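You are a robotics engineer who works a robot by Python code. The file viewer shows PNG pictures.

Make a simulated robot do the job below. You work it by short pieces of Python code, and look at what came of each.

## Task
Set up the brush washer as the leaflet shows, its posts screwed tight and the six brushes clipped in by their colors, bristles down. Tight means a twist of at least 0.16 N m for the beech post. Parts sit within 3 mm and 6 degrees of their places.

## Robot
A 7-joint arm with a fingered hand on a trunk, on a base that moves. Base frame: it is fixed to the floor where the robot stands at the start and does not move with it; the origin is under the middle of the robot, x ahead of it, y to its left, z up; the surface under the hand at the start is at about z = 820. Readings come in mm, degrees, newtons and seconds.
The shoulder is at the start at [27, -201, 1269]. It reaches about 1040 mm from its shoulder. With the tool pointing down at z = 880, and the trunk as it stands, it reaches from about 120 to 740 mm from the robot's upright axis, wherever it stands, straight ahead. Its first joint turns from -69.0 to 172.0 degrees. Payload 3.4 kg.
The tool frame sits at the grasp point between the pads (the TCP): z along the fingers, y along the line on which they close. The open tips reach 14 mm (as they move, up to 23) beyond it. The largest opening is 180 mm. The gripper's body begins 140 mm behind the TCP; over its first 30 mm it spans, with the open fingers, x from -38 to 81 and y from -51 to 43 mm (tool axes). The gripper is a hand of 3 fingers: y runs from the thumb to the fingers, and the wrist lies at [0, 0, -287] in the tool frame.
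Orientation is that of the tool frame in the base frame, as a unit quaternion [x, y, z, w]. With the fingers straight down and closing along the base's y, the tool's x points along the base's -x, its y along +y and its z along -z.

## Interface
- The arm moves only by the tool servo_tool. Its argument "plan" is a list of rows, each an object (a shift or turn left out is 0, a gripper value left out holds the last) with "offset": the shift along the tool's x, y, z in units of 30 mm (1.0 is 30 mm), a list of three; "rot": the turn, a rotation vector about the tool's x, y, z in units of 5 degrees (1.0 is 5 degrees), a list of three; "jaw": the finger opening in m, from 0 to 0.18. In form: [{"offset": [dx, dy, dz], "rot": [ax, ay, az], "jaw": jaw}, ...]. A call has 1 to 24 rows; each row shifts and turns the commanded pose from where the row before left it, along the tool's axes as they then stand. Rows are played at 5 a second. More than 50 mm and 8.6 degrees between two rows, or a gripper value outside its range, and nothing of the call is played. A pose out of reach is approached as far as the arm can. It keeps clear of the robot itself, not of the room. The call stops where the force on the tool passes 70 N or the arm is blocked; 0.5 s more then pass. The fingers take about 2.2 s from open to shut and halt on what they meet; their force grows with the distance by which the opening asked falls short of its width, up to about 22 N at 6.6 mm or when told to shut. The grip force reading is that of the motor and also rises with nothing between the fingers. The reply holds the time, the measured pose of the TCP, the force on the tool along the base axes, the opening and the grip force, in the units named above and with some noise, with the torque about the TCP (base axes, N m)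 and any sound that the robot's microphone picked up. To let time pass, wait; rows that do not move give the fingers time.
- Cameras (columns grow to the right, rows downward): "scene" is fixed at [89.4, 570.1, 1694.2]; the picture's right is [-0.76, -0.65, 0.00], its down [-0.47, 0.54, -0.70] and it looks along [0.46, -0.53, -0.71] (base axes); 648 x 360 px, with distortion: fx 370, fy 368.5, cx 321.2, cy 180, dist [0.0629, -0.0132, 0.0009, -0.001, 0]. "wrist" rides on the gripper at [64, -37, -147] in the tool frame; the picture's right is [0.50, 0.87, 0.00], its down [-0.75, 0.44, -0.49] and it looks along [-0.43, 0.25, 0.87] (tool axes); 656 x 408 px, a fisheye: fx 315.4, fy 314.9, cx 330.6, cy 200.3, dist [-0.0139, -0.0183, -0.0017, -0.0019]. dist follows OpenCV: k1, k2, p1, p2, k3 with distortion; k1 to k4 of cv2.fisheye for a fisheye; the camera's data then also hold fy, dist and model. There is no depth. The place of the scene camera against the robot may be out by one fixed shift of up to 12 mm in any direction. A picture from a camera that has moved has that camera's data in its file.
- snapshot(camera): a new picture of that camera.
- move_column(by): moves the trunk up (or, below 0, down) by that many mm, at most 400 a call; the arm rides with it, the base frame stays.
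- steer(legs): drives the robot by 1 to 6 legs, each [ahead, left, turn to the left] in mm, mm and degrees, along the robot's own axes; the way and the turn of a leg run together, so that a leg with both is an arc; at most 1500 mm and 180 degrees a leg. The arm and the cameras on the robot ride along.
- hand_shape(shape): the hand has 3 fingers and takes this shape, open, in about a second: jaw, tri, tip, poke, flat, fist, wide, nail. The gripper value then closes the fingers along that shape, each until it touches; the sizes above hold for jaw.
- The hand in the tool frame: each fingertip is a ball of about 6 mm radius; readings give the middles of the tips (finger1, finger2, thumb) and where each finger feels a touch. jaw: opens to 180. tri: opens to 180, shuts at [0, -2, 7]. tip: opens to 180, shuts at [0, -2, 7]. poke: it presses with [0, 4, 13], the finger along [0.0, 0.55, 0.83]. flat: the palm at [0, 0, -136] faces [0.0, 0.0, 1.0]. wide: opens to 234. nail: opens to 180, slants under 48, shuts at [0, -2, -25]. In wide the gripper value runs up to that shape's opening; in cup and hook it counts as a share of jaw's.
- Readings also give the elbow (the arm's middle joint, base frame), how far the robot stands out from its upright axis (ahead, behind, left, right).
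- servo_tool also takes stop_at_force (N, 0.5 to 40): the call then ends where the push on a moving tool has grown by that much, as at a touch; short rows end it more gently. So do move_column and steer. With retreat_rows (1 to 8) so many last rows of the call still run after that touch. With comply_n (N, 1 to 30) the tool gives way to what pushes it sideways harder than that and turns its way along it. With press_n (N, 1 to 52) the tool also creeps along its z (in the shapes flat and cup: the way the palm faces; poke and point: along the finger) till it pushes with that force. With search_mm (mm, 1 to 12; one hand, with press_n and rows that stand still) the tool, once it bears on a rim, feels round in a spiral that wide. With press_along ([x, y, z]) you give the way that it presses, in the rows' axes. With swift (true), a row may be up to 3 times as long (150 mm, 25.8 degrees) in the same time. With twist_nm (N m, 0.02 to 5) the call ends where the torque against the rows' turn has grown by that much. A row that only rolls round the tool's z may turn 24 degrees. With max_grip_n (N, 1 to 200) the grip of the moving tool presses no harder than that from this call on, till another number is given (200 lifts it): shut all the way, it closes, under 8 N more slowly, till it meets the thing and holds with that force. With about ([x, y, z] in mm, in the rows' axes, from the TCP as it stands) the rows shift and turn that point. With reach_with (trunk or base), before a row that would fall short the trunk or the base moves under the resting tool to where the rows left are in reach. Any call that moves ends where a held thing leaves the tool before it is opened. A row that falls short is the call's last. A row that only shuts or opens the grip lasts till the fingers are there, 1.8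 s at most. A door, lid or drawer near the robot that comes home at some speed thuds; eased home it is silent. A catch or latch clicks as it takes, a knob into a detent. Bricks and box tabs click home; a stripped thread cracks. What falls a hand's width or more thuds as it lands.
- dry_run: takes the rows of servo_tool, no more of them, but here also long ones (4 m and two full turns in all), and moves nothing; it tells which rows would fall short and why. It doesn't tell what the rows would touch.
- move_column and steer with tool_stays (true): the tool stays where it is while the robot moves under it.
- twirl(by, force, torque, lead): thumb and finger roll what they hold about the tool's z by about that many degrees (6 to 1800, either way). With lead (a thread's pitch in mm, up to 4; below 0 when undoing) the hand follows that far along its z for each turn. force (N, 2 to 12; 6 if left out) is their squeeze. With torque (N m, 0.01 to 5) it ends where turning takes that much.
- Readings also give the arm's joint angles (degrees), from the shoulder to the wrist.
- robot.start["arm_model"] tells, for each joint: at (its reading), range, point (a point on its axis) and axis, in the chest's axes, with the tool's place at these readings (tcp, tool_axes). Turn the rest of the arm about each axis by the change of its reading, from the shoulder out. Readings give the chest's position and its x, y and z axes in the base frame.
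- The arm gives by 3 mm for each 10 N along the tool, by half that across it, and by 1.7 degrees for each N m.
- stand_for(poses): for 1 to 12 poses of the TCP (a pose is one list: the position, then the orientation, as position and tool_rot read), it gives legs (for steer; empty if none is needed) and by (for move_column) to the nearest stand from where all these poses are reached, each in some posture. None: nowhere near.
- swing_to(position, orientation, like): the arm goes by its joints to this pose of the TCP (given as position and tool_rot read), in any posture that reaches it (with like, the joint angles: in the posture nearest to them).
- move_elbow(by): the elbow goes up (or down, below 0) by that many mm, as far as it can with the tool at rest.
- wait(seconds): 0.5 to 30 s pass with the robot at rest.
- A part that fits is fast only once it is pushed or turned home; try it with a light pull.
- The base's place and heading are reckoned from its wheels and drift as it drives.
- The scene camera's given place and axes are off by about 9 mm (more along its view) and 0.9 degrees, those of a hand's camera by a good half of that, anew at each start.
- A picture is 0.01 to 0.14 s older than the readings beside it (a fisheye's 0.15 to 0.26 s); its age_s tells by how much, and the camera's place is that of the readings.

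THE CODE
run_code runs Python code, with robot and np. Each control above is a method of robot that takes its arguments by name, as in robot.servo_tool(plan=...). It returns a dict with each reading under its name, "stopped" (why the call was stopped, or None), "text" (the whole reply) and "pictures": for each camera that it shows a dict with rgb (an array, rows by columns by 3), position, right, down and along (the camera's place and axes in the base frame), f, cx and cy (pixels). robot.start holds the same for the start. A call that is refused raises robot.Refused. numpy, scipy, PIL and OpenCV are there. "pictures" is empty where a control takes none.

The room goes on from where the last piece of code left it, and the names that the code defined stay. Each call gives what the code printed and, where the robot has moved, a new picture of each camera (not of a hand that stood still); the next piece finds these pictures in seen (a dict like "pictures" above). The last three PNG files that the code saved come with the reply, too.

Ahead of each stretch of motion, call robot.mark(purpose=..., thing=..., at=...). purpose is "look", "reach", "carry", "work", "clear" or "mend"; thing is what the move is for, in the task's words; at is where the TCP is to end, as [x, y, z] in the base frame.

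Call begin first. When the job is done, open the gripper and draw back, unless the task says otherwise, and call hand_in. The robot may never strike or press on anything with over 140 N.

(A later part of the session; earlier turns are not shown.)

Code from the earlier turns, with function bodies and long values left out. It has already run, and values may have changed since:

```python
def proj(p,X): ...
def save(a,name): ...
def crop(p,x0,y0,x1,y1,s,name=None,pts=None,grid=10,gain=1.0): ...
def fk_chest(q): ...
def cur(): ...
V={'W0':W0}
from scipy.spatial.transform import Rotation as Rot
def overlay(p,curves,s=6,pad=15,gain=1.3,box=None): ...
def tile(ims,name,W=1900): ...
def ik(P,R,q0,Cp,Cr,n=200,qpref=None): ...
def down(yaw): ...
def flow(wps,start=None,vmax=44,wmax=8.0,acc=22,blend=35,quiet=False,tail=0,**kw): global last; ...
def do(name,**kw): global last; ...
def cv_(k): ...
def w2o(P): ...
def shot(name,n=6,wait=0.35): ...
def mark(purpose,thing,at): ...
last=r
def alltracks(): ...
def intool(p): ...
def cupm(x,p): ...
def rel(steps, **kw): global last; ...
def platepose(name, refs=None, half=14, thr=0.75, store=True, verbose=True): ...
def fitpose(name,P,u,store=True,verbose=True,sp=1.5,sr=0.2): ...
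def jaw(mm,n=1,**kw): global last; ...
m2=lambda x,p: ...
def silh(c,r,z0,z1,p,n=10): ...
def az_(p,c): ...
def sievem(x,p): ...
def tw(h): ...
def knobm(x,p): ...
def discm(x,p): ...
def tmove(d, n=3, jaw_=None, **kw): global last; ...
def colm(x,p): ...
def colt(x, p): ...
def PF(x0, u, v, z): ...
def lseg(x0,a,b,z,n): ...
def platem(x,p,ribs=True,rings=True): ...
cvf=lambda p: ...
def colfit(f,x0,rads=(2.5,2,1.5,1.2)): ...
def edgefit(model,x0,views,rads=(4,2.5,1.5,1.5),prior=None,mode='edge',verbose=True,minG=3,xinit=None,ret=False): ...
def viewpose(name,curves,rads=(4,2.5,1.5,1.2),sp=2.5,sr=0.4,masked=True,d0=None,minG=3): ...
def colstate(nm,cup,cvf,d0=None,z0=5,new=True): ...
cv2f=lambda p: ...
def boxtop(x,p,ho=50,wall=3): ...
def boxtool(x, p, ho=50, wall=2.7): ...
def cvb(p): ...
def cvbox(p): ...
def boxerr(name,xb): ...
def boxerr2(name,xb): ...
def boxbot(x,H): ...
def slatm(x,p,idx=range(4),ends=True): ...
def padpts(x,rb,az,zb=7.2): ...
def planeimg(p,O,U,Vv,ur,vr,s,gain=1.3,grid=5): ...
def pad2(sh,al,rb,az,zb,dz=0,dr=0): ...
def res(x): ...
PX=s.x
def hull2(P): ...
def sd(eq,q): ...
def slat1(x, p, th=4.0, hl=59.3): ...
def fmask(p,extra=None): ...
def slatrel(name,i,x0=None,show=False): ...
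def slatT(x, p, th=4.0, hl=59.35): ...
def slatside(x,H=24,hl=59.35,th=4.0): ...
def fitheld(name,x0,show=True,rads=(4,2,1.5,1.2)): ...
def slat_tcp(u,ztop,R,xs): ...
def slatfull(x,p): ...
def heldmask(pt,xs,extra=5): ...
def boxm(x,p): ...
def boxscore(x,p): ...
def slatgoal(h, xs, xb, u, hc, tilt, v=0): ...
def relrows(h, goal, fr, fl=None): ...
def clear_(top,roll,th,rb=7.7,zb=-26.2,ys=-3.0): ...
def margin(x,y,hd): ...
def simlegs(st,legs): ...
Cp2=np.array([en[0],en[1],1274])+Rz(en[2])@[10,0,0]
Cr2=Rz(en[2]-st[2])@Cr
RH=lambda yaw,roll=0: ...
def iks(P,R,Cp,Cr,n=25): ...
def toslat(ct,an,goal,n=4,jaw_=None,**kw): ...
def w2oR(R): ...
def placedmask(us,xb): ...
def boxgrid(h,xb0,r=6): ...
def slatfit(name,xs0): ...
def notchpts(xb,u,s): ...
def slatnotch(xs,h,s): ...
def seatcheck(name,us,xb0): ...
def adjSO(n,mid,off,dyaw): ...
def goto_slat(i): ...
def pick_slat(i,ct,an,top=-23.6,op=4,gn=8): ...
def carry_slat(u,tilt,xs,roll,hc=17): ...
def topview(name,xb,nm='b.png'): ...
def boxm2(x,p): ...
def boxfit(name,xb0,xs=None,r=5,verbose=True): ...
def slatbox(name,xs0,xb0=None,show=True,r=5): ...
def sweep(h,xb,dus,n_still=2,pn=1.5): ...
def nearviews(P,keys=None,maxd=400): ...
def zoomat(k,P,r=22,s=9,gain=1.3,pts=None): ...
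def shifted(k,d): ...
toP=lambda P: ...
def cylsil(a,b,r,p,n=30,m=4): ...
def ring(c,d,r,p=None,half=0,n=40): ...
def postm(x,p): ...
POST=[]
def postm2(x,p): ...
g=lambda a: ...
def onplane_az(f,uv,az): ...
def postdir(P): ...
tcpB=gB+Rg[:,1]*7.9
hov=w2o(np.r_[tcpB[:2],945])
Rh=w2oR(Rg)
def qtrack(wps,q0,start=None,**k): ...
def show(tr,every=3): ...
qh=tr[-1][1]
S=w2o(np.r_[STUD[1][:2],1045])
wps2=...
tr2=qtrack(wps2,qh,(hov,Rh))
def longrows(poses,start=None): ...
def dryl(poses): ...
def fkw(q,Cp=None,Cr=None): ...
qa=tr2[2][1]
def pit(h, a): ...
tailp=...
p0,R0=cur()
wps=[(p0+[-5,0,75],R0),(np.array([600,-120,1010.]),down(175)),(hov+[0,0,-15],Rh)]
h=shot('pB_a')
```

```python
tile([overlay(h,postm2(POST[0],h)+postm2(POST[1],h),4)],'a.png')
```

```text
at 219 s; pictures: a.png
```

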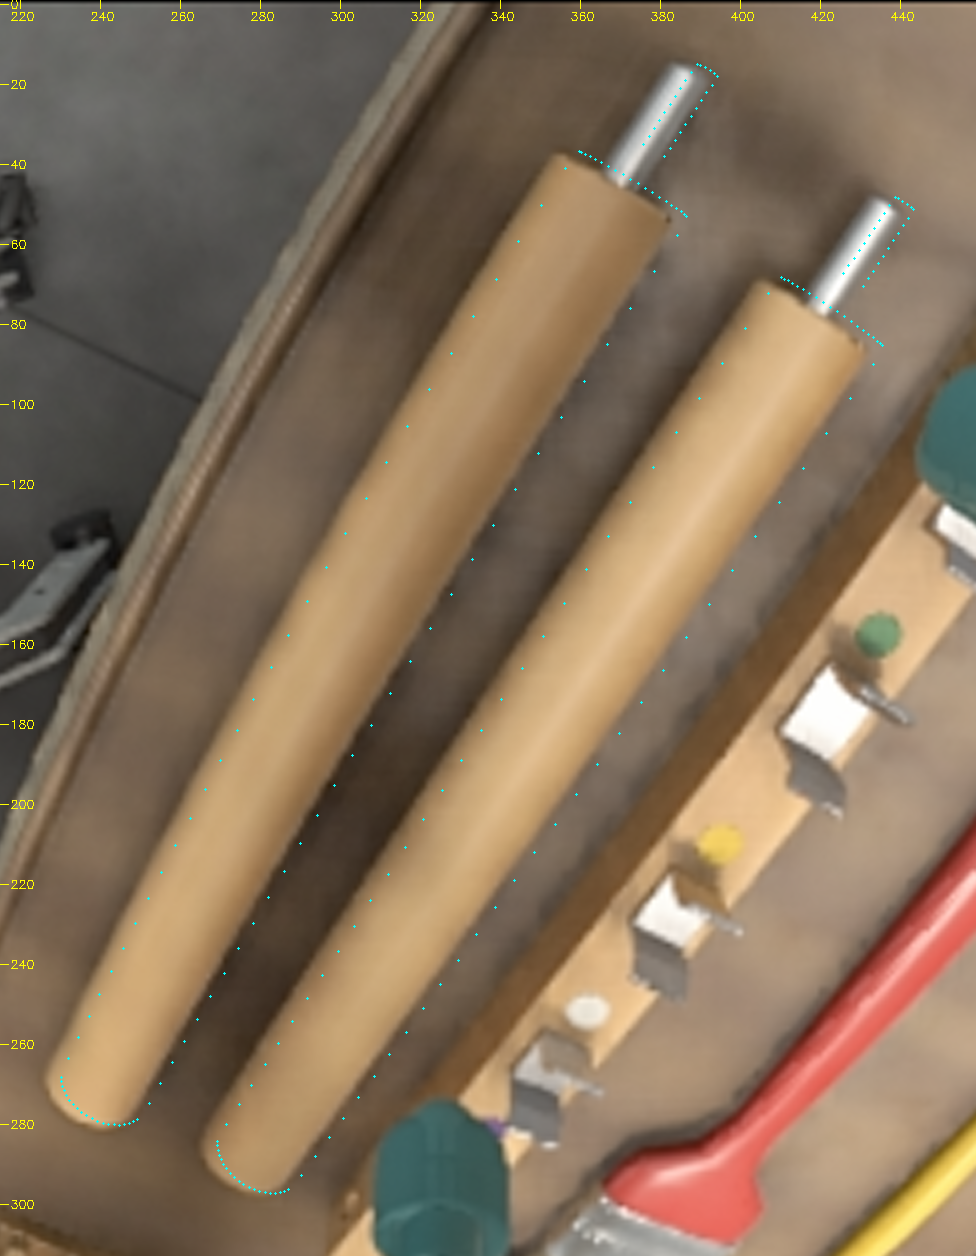

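```python
h=cv_('pB_a'); h.pop('mask',None)
PF_=[]
for i in (0,1):
    x0=POST[i].copy(); x0[7]=3; xi=x0.copy(); xi[:2]+=[-3,-1.5]
    PF_.append(edgefit(postm2,x0,[h],rads=(3,2,1.5,1.2),prior=[10,10,0.3,2,3,0.5,3,1],xinit=xi))
a=overlay(h,postm2(PF_[0],h)+postm2(PF_[1],h),4)
Pb=PF_[1]; d=postdir(Pb); e=np.array([d[1],-d[0],0]); O=np.array(Pb[:3])+d*175; O[2]=823.5
b=planeimg(h,O,e,d,(-50,90),(-60,60),6,grid=10)
tile([a,b],'a.png')
print(h['position']-O, (h['position']-O)@e)
for k in ['W0','W1','W2','W3','W4','box_a','box_g','sl3_b']:
    v=cv_(k); print(k,((v['position']-O)@e).round(0),(v['position']-O).round(0),proj(v,O[None]-e*35).round(0))
```

```text
[439.91  52.69 835.63  -4.69 253.64  12.93  27.1    1.86] n 126 med 0.11
[394.37  55.57 835.38  -4.53 254.72  12.79  26.83   1.89] n 125 med 0.19
[-19.83614069  70.56901797 255.05987462] -25.348761075125793
W0 -13.0 [ -43. -375.  440.] [[515. 176.]]
W1 58.0 [  45. -156.  375.] [[500.  34.]]
W2 121.0 [119. -31. 285.] [[ 518. -132.]]
W3 192.0 [ 150. -542.  355.] [[163. 314.]]
W4 246.0 [ 189. -729.  355.] [[155. 353.]]
box_a 117.0 [  92. -319.  236.] [[629. 122.]]
box_g 119.0 [  94. -317.  192.] [[652. 134.]]
sl3_b 29.0 [   2. -347.  186.] [[232. 368.]]
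at 219 s; pictures: a.png
```

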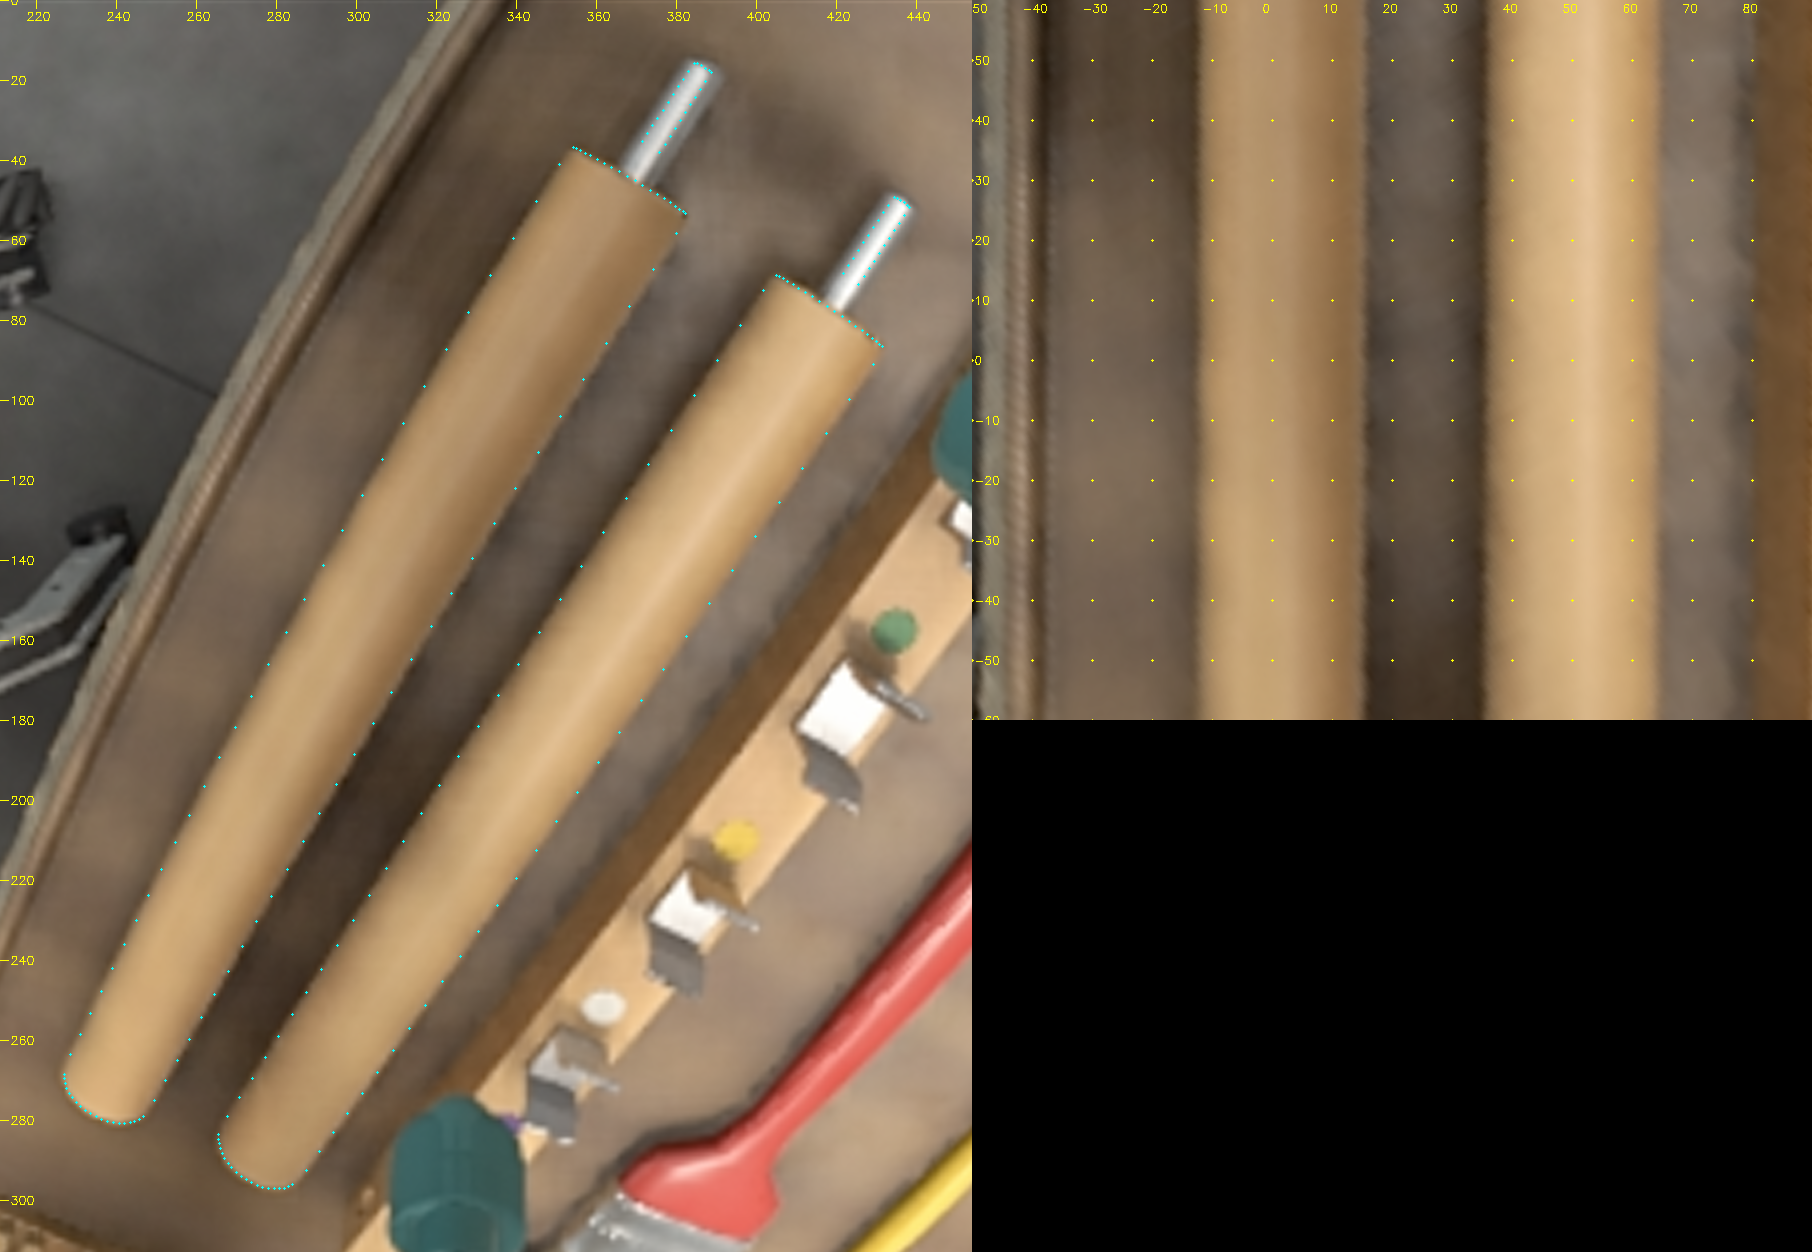

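```python
def postgoal(P,GL,lat,dz):
    d=postdir(P); e=np.array([d[1],-d[0],0]); t=np.array(P[:3])+d*GL+e*lat; t[2]=P[2]+6.5+dz
    return t,down(270+P[3])
fr=np.diff([0,.01,.03,.07,.13,.21,.32,.46,.62,.78,.92,1]); fl=np.diff([0,.1,.25,.45,.65,.85,1,1,1,1,1,1])
rows=relrows(h,postgoal(Pb,175,22.8-17.2,22),fr,fl); rows[0]['jaw']=0.042
r=do('servo_tool',plan=rows,max_grip_n=14)
h=shot('pB_b')
h.pop('mask',None); h['mask']=V['pB_b']['mask']
xs=[edgefit(postm2,PF_[i],[h],rads=(3,2,1.5,1.2),prior=[5,5,0.3,1,1,0.2,1,.1]) for i in (0,1)]
t,R=h['T']; tips=np.array(last['fingertips'])
pads=[t+ (pad2(PX[:6],PX[6],0,az,0)+tp+PX[8:11])[::3]@R.T for tp,az in zip(tips,(30,150,270))]
crop(h,150,0,560,408,3.4,'a.png',pts=proj(h,np.vstack(postm2(xs[0],h)+postm2(xs[1],h))),grid=50)
def noses(h):
    t,R=h['T']; tips=np.array(h['rd']['fingertips']); out=[]
    for tp,az in zip(tips,(30,150,270)):
        out.append(t+R@(tp+PX[8:11]+7.35*np.array([np.cos(np.radians(az)),np.sin(np.radians(az)),0])+[0,0,-0.5]))
    return np.array(out)
def relpost(N,P):
    d=postdir(P); e=np.array([d[1],-d[0],0]); D=N-np.array(P[:3]); return np.c_[D@d,D@e,D[:,2]].round(1)
print(relpost(noses(h),xs[1])); print(relpost(noses(h),xs[0]))
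```

```text
shift [ -4.26  -2.83 -66.45] turn [ 0.09  0.07 -0.37]
t 221.7 stopped: None | pos [414.0, 236.0, 867.7] z [-0.001 -0.001 -1.   ] y [ 0.998 -0.069 -0.001] F [0.5, 0.1, 0.1] T [0.01, 0.02, -0.02] open 41.5 gf 0.0
   q [72.9, 14.3, -77.0, 69.9, -109.8, 91.5, -83.0] tips [[24.3, 12.3, 6.4], [-23.0, 14.0, 6.6], [0.0, -27.0, 7.0]]
    {"joints allow a turn about the tool's z of": [270.0, -90.0]}
[441.11  54.94 835.41  -4.76 251.95  12.96  26.81   1.84] n 94 med 0.1
[395.9   57.7  835.13  -4.56 252.86  12.77  26.77   1.81] n 108 med 0.11
[[204.4  21.   26.7]
 [144.3  22.9  26.5]
 [173.5 -29.2  26. ]]
[[203.4 -25.1  26.4]
 [143.4 -22.9  26.2]
 [172.4 -75.1  25.7]]
at 222 s; pictures: scene, wrist, a.png
```

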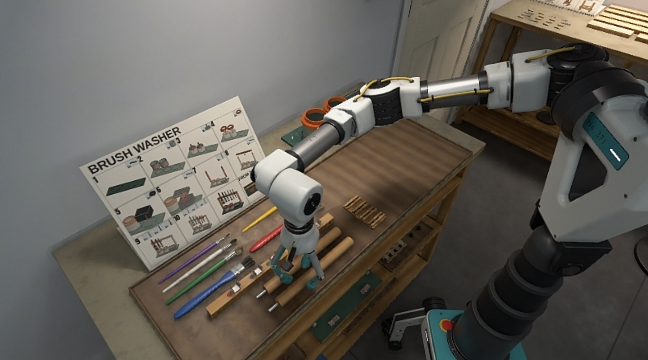

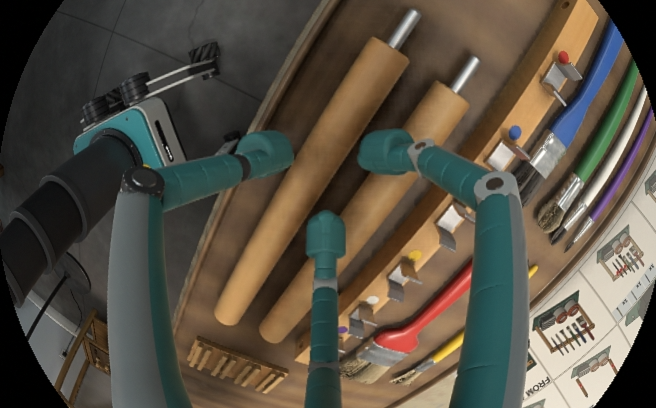

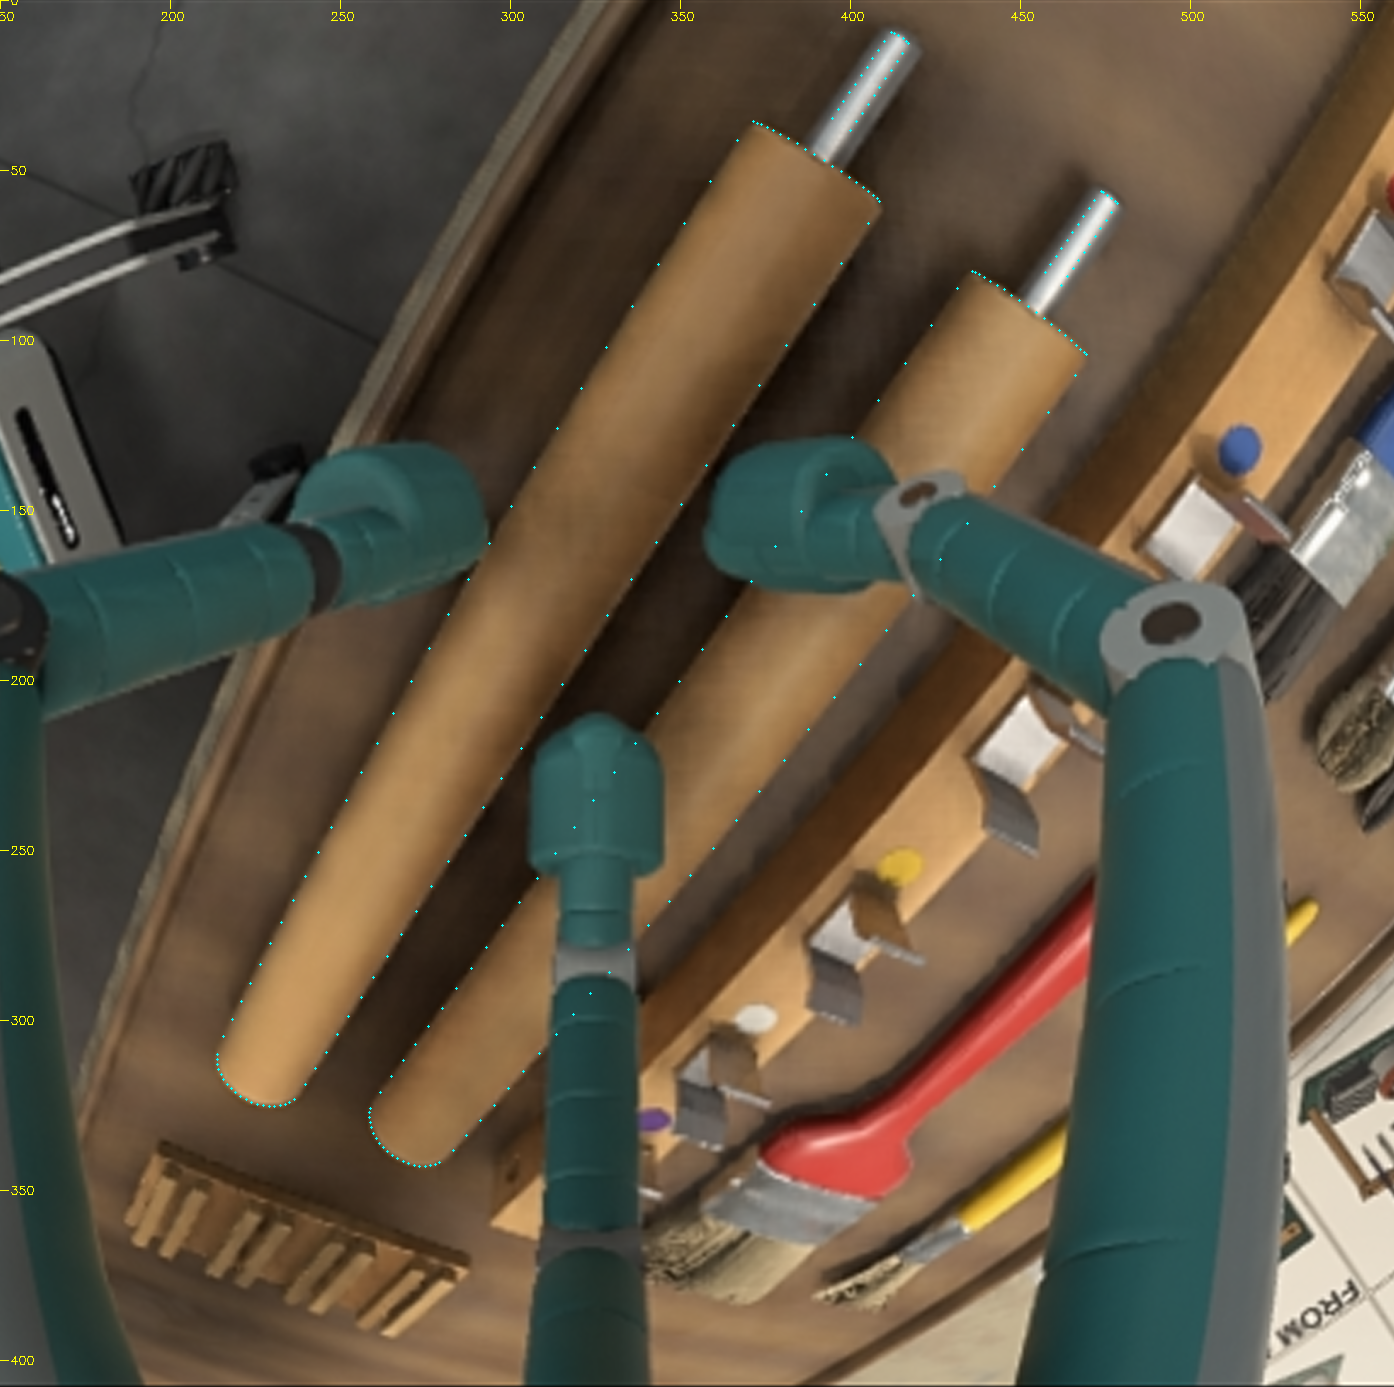

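```python
d=postdir(xs[1]); e=np.array([d[1],-d[0],0]); ez=np.array([0,0,1.])
r=rel([e*0.6-ez*5,-ez*5,-ez*5,-e*0.5-ez*4,-e*0.8-ez*3,-e*0.6-ez*2],stop_at_force=5)
print(r['text'][:300])
```

```text
t 223.4 stopped: None | pos [411.9, 235.3, 839.8] z [-0.001 -0.001 -1.   ] y [ 0.998 -0.069 -0.001] F [-0.5, 0.9, -0.3] T [-0.01, 0.0, -0.01] open 41.9 gf 0.0
   q [71.2, 14.0, -78.0, 68.6, -110.9, 89.2, -83.5] tips [[23.8, 13.9, 7.2], [-22.9, 14.4, 6.8], [0.0, -27.0, 7.0]]
    {"joints allow a turn about the tool's z of": [280.0, -90.0]}
time_s: 223.4
position: [411.9, 235.3, 839.8]
tool_rot: [0.731, 0.682, -0.001, 0.0]
force: [-0.5, 0.9, -0.3]
wrist_torque: [-0.01, 0.0, -0.01]
opening: 41.9
gripper_force: 0.0
shape: tip
fingertips: [[23.8, 13.9, 7.2], [-22.9, 14.4, 6.8], [0.0, -27.0, 7.0]]
joint angles: [71.2, 14.0, -78.0, 68.6, -1
at 223 s; pictures: scene, wrist
```

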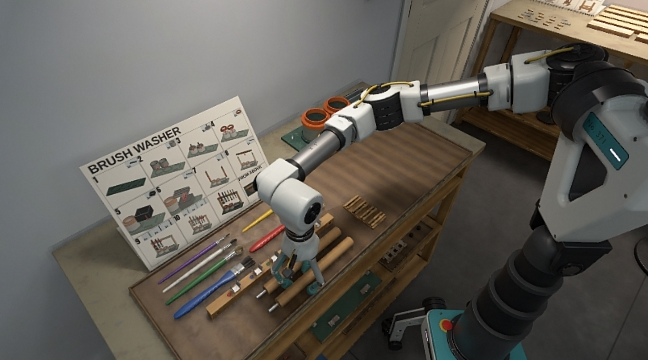

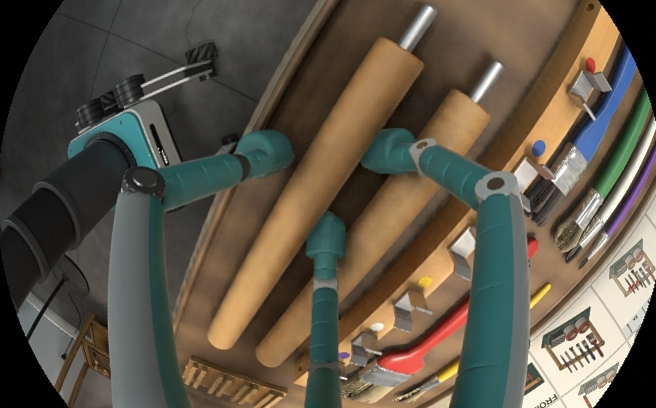

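```python
r=jaw(24,2,max_grip_n=14)
h=shot('pB_g')
def postt(x,p):  # post in free pose: point at hole end (3), two direction angles, L
    a=np.array(x[:3]); d=Rot.from_rotvec(np.radians([0,x[3],x[4]])).as_matrix()@np.array([1.,0,0]); L,r=x[5],x[6]; b=a+d*L
    out=cylsil(a,b,r,p,40)
    for c,sg in ((a,-1),(b,1)):
        vis=sg*((p['position']-c)@d)>0
        out.append(ring(c,d,r,p,0 if vis else 1))
    return out
def tview(name):
    f=intool(V[name]); return f
f=tview('pB_g'); xT=edgefit(postt,[-174,-7,5,0,0,254,12.7],[f],rads=(6,4,2,1.5,1.2),prior=[10,5,8,5,5,3,0.05])
crop(f,150,0,560,408,3.4,'a.png',pts=proj(f,np.vstack(postt(xT,f))),grid=50); print(last['text'][:420])
```

```text
t 224.6 stopped: None | pos [411.5, 235.4, 839.5] z [-0.001 -0.001 -1.   ] y [ 0.998 -0.069 -0.001] F [0.1, -0.2, 0.9] T [-0.01, 0.02, 0.03] open 19.2 gf 5.9
   q [71.1, 13.9, -78.0, 68.6, -110.9, 89.2, -83.5] tips [[4.6, 1.8, 2.7], [-4.3, 2.3, 3.3], [-0.2, -8.1, 2.5]]
    {'mean force': [0.37, 0.0, 0.13], 'touch': [[30.3, 11.4, -23.9], None, [-0.1, -9.2, -7.1]], "joints allow a turn about the tool's z of": [280.0, -90.0]}
[-175.96  -13.01    3.24    0.13    1.61  253.79   12.7 ] n 38 med 0.36
time_s: 224.6
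position: [411.5, 235.4, 839.5]
tool_rot: [0.731, 0.682, -0.001, 0.0]
force: [0.1, -0.2, 0.9]
mean force: [0.37, 0.0, 0.13]
wrist_torque: [-0.01, 0.02, 0.03]
opening: 19.2
gripper_force: 5.9
shape: tip
fingertips: [[4.6, 1.8, 2.7], [-4.3, 2.3, 3.3], [-0.2, -8.1, 2.5]]
touch: [[30.3, 11.4, -23.9], -, [-0.1, -9.2, -7.1]]
joint angles: [71.1, 13.9, -78.0, 68.6, -110.9, 89.2, -83.5]
elbow: [461.5, -116.0, 1
at 225 s; pictures: scene, wrist, a.png
```

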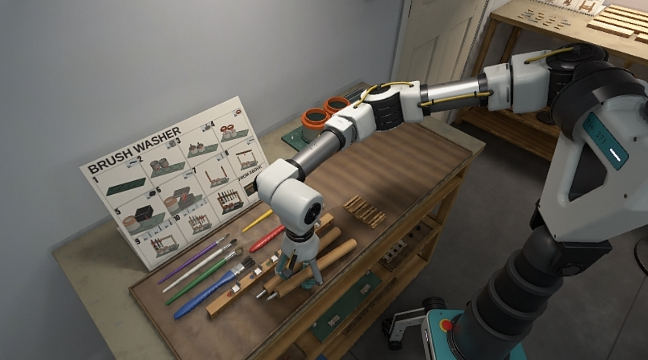

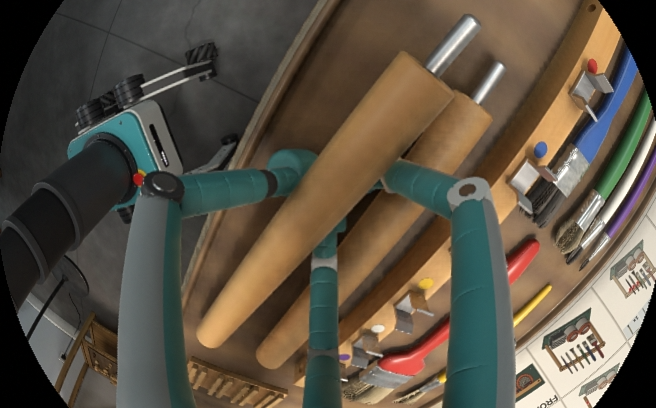

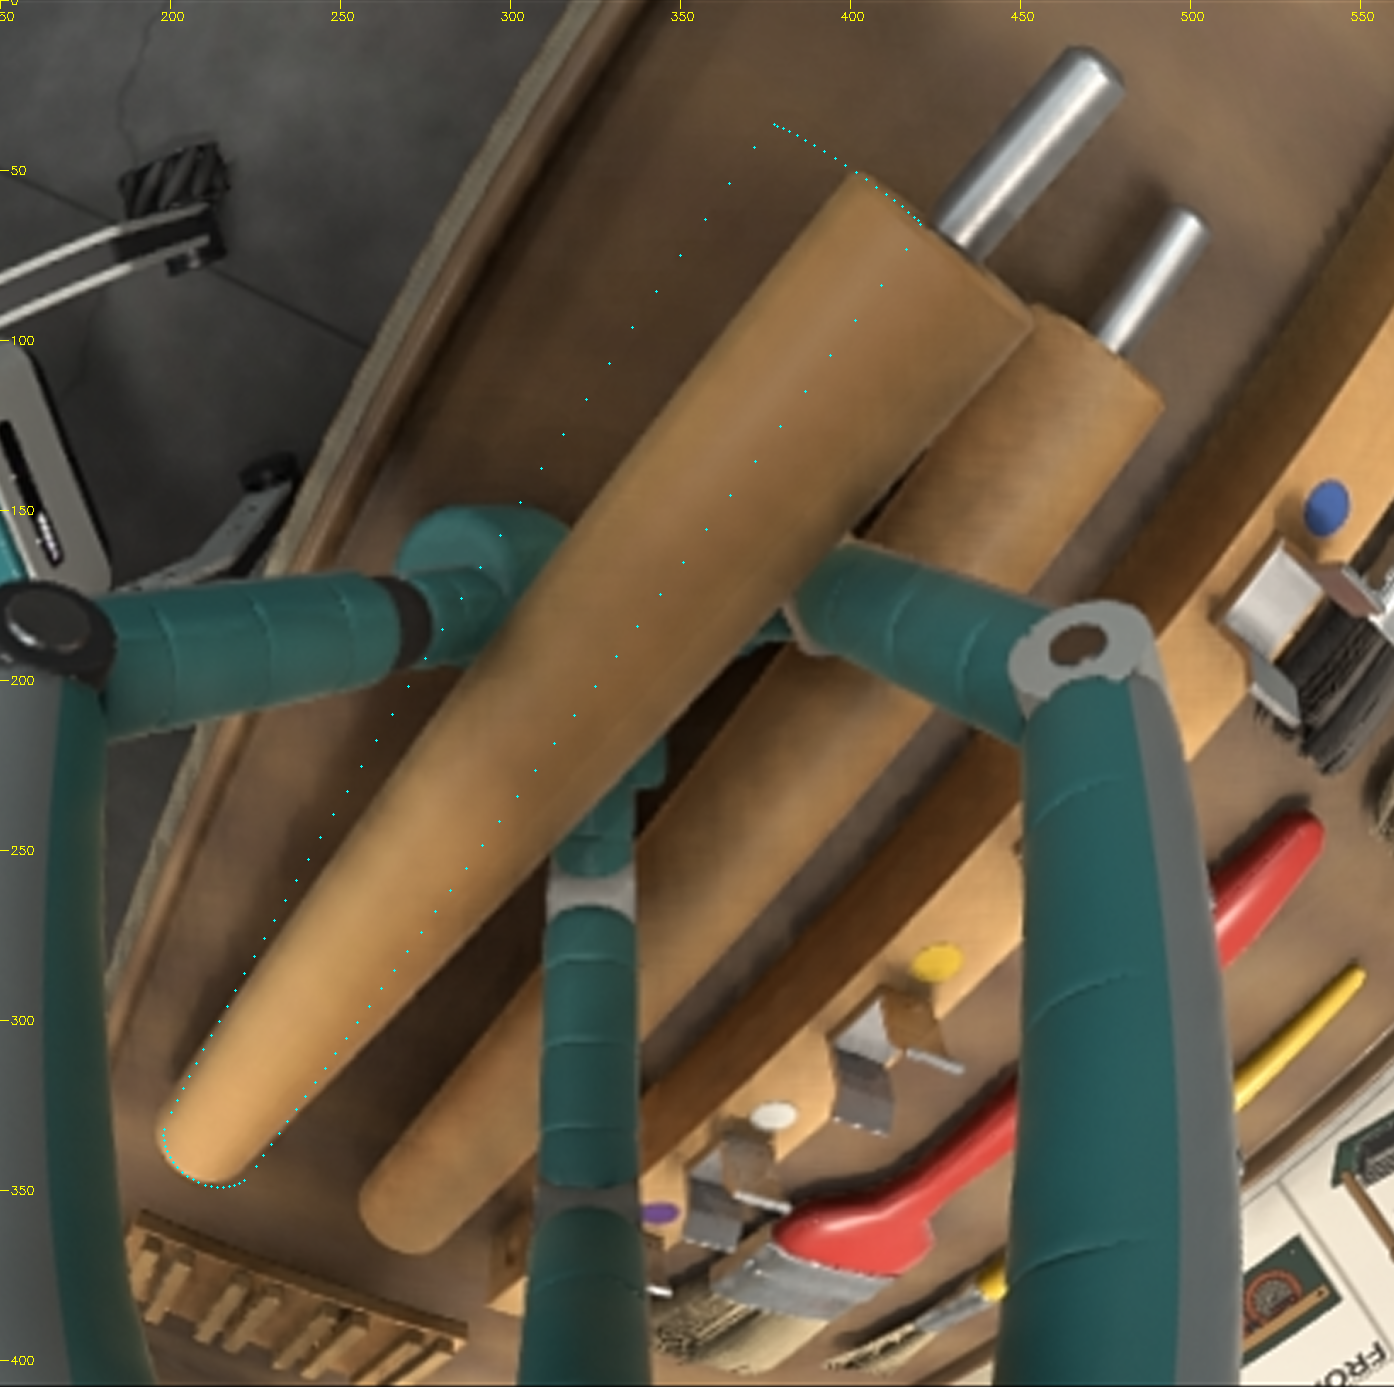

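```python
f=tview('pB_g'); f.pop('mask')
hh=cv_('pB_g'); hh.pop('mask')
xA=edgefit(postm2,xs[0],[hh],rads=(3,2,1.5,1.2),prior=[5,5,8,1,0.05,0.3,1,.1])
x0=xs[0].copy(); x0[4]=254.5
xA=edgefit(postm2,x0,[hh],rads=(3,2,1.5,1.2),prior=[5,5,8,1,0.02,0.3,1,.1],xinit=xA)
print('tool',hh['T'][0], 'post A axis below TCP',hh['T'][0][2]-xA[2])
xT=edgefit(postt,[-174,-10,3,7,1.5,254,12.7],[f],rads=(8,6,4,2,1.5,1.2),prior=[10,5,8,5,5,1,0.05])
a=crop(f,150,0,560,408,2.3,pts=proj(f,np.vstack(postt(xT,f))),grid=50)
b=crop(hh,150,0,560,408,2.3,pts=proj(hh,np.vstack(postm2(xA,hh))),grid=50)
tile([a,b],'a.png')
for k,v in V.items():
    if 'rd' in v and v['rd'].get('touch') is not None and k.endswith(('_g','_g2','_g3','_g4')): print(k,v['rd']['shape'],v['rd']['opening'],v['rd']['gripper_force'],v['rd']['fingertips'],v['rd']['touch'])
```

```text
[440.95  53.82 837.95  -4.65 251.95  13.02  27.29   1.8 ] n 115 med 0.11
[441.43  51.76 836.68  -4.65 254.5   13.13  27.07   1.81] n 113 med 0.1
tool [413.7578963  229.66077374 841.24007675] post A axis below TCP 4.556951182437388
Traceback (most recent call last):
  File "code161", line 7, in <module>
    xT=edgefit(postt,[-174,-10,3,7,1.5,254,12.7],[f],rads=(8,6,4,2,1.5,1.2),prior=[10,5,8,5,5,1,0.05])
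  File "code60", line 37, in edgefit
    s=_ls(f,x,x_scale=np.minimum(np.array(prior,float),1) if prior is not None else 1.0); x=s.x
  File "code60", line 35, in f
    r=res(x); r=np.sign(r)*c*np.sqrt(np.log1p((r/c)**2))
  File "code60", line 32, in res
    out.append((((proj(views[vi],cv)-q)*nn).sum(1))[ok])
                  ~~~~~~~~~~~~~~~~~~^~
ValueError: operands could not be broadcast together with shapes (20,2) (40,2)
at 225 s; pictures: none, as the robot has not moved
```

```python
for k,v in V.items():
    if 'rd' in v and v['rd'].get('touch') is not None and ('_g' in k or k.endswith(('_h','_c'))): print(k,v['rd']['shape'],v['rd']['opening'],v['rd']['gripper_force'],v['rd']['fingertips'],v['rd']['touch'])
def postt(x,p):
    a=np.array(x[:3]); d=Rot.from_rotvec(np.radians([0,x[3],x[4]])).as_matrix()@np.array([1.,0,0]); L,r=x[5],x[6]; b=a+d*L
    return cylsil(a,b,r,p,40)+[ring(a,d,r,p,1),ring(b,d,r,p,1)]
xT=edgefit(postt,[-174,-10,3,7,1.5,254,12.9],[f],rads=(8,6,4,2,1.5,1.2),prior=[10,5,8,5,5,1,0.05])
a=crop(f,150,0,560,408,2.3,pts=proj(f,np.vstack(postt(xT,f))),grid=50)
b=crop(hh,150,0,560,408,2.3,pts=proj(hh,np.vstack(postm2(xA,hh))),grid=50)
tile([a,b],'a.png')
```

```text
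cupA_g jaw 86.0 14.3 [[43.9, 25.2, 7.3], [-43.7, 24.5, 7.3], [-0.7, -48.6, 7.5]] [[40.2, 22.7, 6.6], [-41.3, 24.1, 7.5], [0.6, -44.8, 7.4]]
cupA_h jaw 86.0 13.9 [[43.6, 24.2, 7.2], [-43.7, 24.5, 7.3], [-0.3, -48.0, 6.1]] [[39.6, 24.0, 7.4], [-40.7, 23.7, 6.7], [0.0, -44.4, 6.3]]
cupB_h jaw 86.1 14.4 [[42.5, 25.5, 6.6], [-44.3, 26.7, 6.4], [-0.4, -49.3, 6.9]] [[39.2, 23.3, 6.3], [-43.1, 23.7, 7.4], [-0.4, -44.7, 7.3]]
sieveA_g3 jaw 11.4 6.5 [[9.7, 5.7, 6.9], [-8.3, 5.4, 7.1], [-0.2, -9.6, 7.2]] [[7.0, 3.9, 6.8], [-4.8, 4.2, 6.6], [0.3, -5.5, 6.8]]
sieveA_h jaw 12.6 6.5 [[9.9, 5.3, 6.9], [-8.6, 5.3, 5.9], [-0.3, -10.5, 7.2]] [[6.8, 2.7, 6.9], [-4.8, 2.5, 5.7], [-0.5, -7.1, 7.3]]
sieveB_h jaw 14.3 9.7 [[9.3, 6.3, 6.0], [-8.0, 4.8, 6.6], [-0.4, -11.1, 5.5]] [[6.4, 3.3, 6.6], [-4.3, 2.7, 6.3], [0.1, -7.5, 6.1]]
colA_g jaw 79.7 12.3 [[40.9, 23.8, 6.8], [-41.1, 24.6, 6.8], [0.0, -44.2, 6.7]] [[42.9, 23.3, 13.9], [-43.8, 20.7, 14.1], [-1.5, -40.4, 7.1]]
colA_g2 jaw 79.7 12.0 [[40.9, 23.8, 6.8], [-41.1, 24.6, 6.8], [0.4, -43.8, 6.3]] [[42.8, 23.7, 14.1], [-43.9, 20.5, 13.9], [-0.3, -41.5, 7.4]]
colA_g4 jaw 72.4 7.9 [[37.5, 21.1, 7.0], [-36.4, 20.9, 6.6], [-0.5, -42.8, 6.9]] [[33.4, 19.6, 6.2], [-34.3, 19.1, 6.8], [-0.9, -38.2, 6.9]]
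colA_h jaw 72.4 7.3 [[37.5, 21.1, 7.0], [-36.4, 20.9, 6.6], [-0.5, -42.8, 6.9]] [[33.2, 19.0, 7.8], [-34.1, 19.1, 6.7], [-1.2, -37.9, 7.2]]
colB_g2 jaw 72.0 10.3 [[37.7, 22.1, 6.9], [-37.1, 21.8, 6.9], [-0.1, -40.6, 6.4]] [[33.9, 18.9, 7.0], [-33.7, 19.6, 7.7], [0.2, -37.8, 6.6]]
colB_h jaw 72.0 9.9 [[37.7, 22.1, 6.9], [-35.8, 22.0, 7.1], [-0.1, -40.6, 6.4]] [[33.5, 18.5, 7.1], [-32.3, 20.0, 7.3], [-0.4, -37.8, 7.3]]
box_g jaw 110.1 16.3 [[53.9, 30.8, 7.9], [-52.8, 30.2, 6.5], [-0.4, -61.5, 7.0]] [[51.4, 30.4, 7.9], [-48.6, 29.6, 7.5], [0.1, -57.3, 7.0]]
box_h jaw 109.7 15.4 [[54.8, 32.4, 7.6], [-53.5, 31.0, 7.1], [-0.7, -59.3, 8.0]] [[50.8, 31.9, 8.0], [-49.0, 31.4, 6.8], [0.3, -54.3, 8.2]]
sl0_g nail 16.9 0.0 [[12.8, 6.5, -24.8], [-12.3, 7.2, -23.8], [0.0, -14.9, -24.1]] [[37.3, 23.9, -26.9], None, None]
sl0_c nail 5.7 6.4 [[6.3, 4.1, -27.3], [-4.8, 4.4, -26.3], [0.3, -8.0, -25.7]] [[2.2, 2.3, -23.4], [-3.2, 2.1, -22.9], [0.1, -5.1, -26.0]]
sl0_h nail 5.3 4.3 [[6.0, 4.8, -26.3], [-4.8, 4.4, -26.3], [0.0, -9.4, -24.4]] [[3.6, 2.0, -23.9], [-2.6, 2.1, -24.2], [0.0, -4.1, -25.0]]
sl1_g nail 14.0 0.2 [[12.2, 6.9, -24.4], [-10.9, 5.7, -25.0], [0.0, -12.9, -25.3]] [[37.9, 23.9, -26.6], None, None]
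sl1_c nail 4.1 8.8 [[5.1, 4.4, -25.9], [-5.5, 3.6, -25.6], [-0.7, -9.4, -25.8]] [[37.8, 24.5, -27.1], [-1.9, 0.8, -23.0], [0.2, -4.9, -24.6]]
sl1_h nail 4.0 8.5 [[5.1, 4.4, -25.9], [-3.5, 4.4, -25.8], [0.5, -8.0, -25.7]] [[2.5, 2.1, -24.6], [-1.7, 1.8, -23.4], [0.0, -4.8, -26.3]]
sl2_c nail 4.9 5.0 [[5.8, 4.8, -26.4], [-4.6, 3.7, -25.5], [0.7, -8.7, -25.7]] [[4.0, -0.6, -24.4], [-3.3, 0.9, -24.3], [0.1, -5.6, -25.6]]
sl2_h nail 5.0 4.5 [[6.2, 4.3, -26.1], [-6.3, 4.1, -25.8], [0.4, -7.9, -25.3]] [[4.1, 1.1, -23.9], [-4.0, 0.8, -23.4], [0.1, -4.4, -25.6]]
sl3_c nail 5.5 7.0 [[6.2, 4.3, -25.7], [-6.2, 4.3, -26.2], [-0.1, -9.0, -26.5]] [[3.0, 1.0, -23.3], [-3.4, 0.9, -24.0], [-0.3, -4.9, -24.5]]
sl3_h nail 4.3 2.9 [[4.4, 4.0, -25.1], [-6.1, 4.1, -24.9], [0.7, -10.4, -24.7]] [[1.7, 1.9, -22.8], [-3.1, 1.6, -23.4], [0.3, -5.1, -23.0]]
pB_g tip 19.2 5.9 [[4.6, 1.8, 2.7], [-4.3, 2.3, 3.3], [-0.2, -8.1, 2.5]] [[30.3, 11.4, -23.9], None, [-0.1, -9.2, -7.1]]
[-174.4   -15.45    3.86    8.73    3.58  253.79   12.91] n 111 med 0.1
at 225 s; pictures: a.png
```

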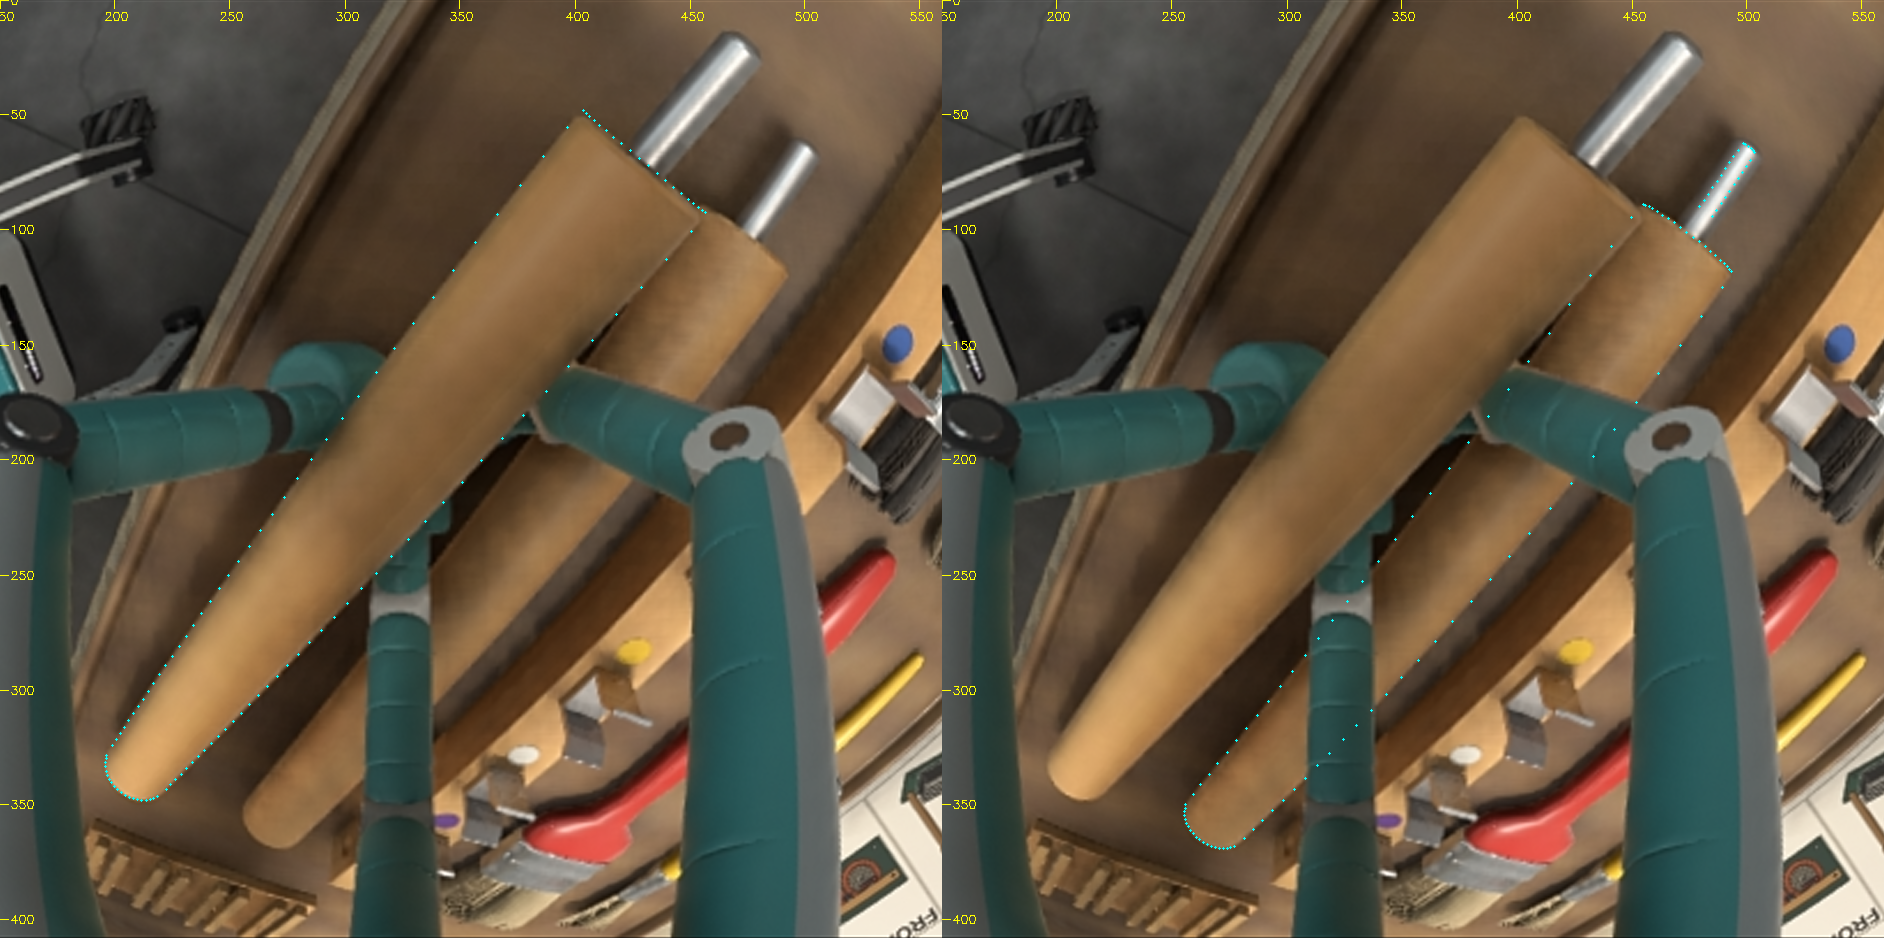

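```python
mark('mend','beech post',cur()[0]+[0,0,4])
r=rel([(0,0,0,28),(0,0,0,32),(0,0,0,36),(0,0,0,40),(0,0,1.5,44),(0,0,2),(0,0,0.5)],max_grip_n=5)
h=shot('pB_r'); f=tview('pB_r')
xT=edgefit(postt,[-174.4,-15,8,0,3,253.8,12.9],[f],rads=(8,6,4,2,1.5,1.2),prior=[10,5,8,5,5,1,0.05])
a=crop(f,150,0,560,408,3,pts=proj(f,np.vstack(postt(xT,f))),grid=50); save(a,'a.png')
```

```text
t 227.2 stopped: None | pos [411.8, 235.2, 845.2] z [-0.001 -0.001 -1.   ] y [ 0.998 -0.069 -0.001] F [-1.0, -0.1, 0.3] T [0.01, 0.0, -0.01] open 41.5 gf 0.0
   q [71.4, 14.0, -77.9, 68.8, -110.7, 89.5, -83.3] tips [[24.0, 14.3, 8.0], [-25.1, 15.4, 8.1], [1.0, -28.2, 8.3]]
    {"joints allow a turn about the tool's z of": [280.0, -90.0]}
[-174.12  -15.05    7.84    0.5     1.63  253.55   12.91] n 97 med 0.1
at 227 s; pictures: scene, wrist, a.png
```

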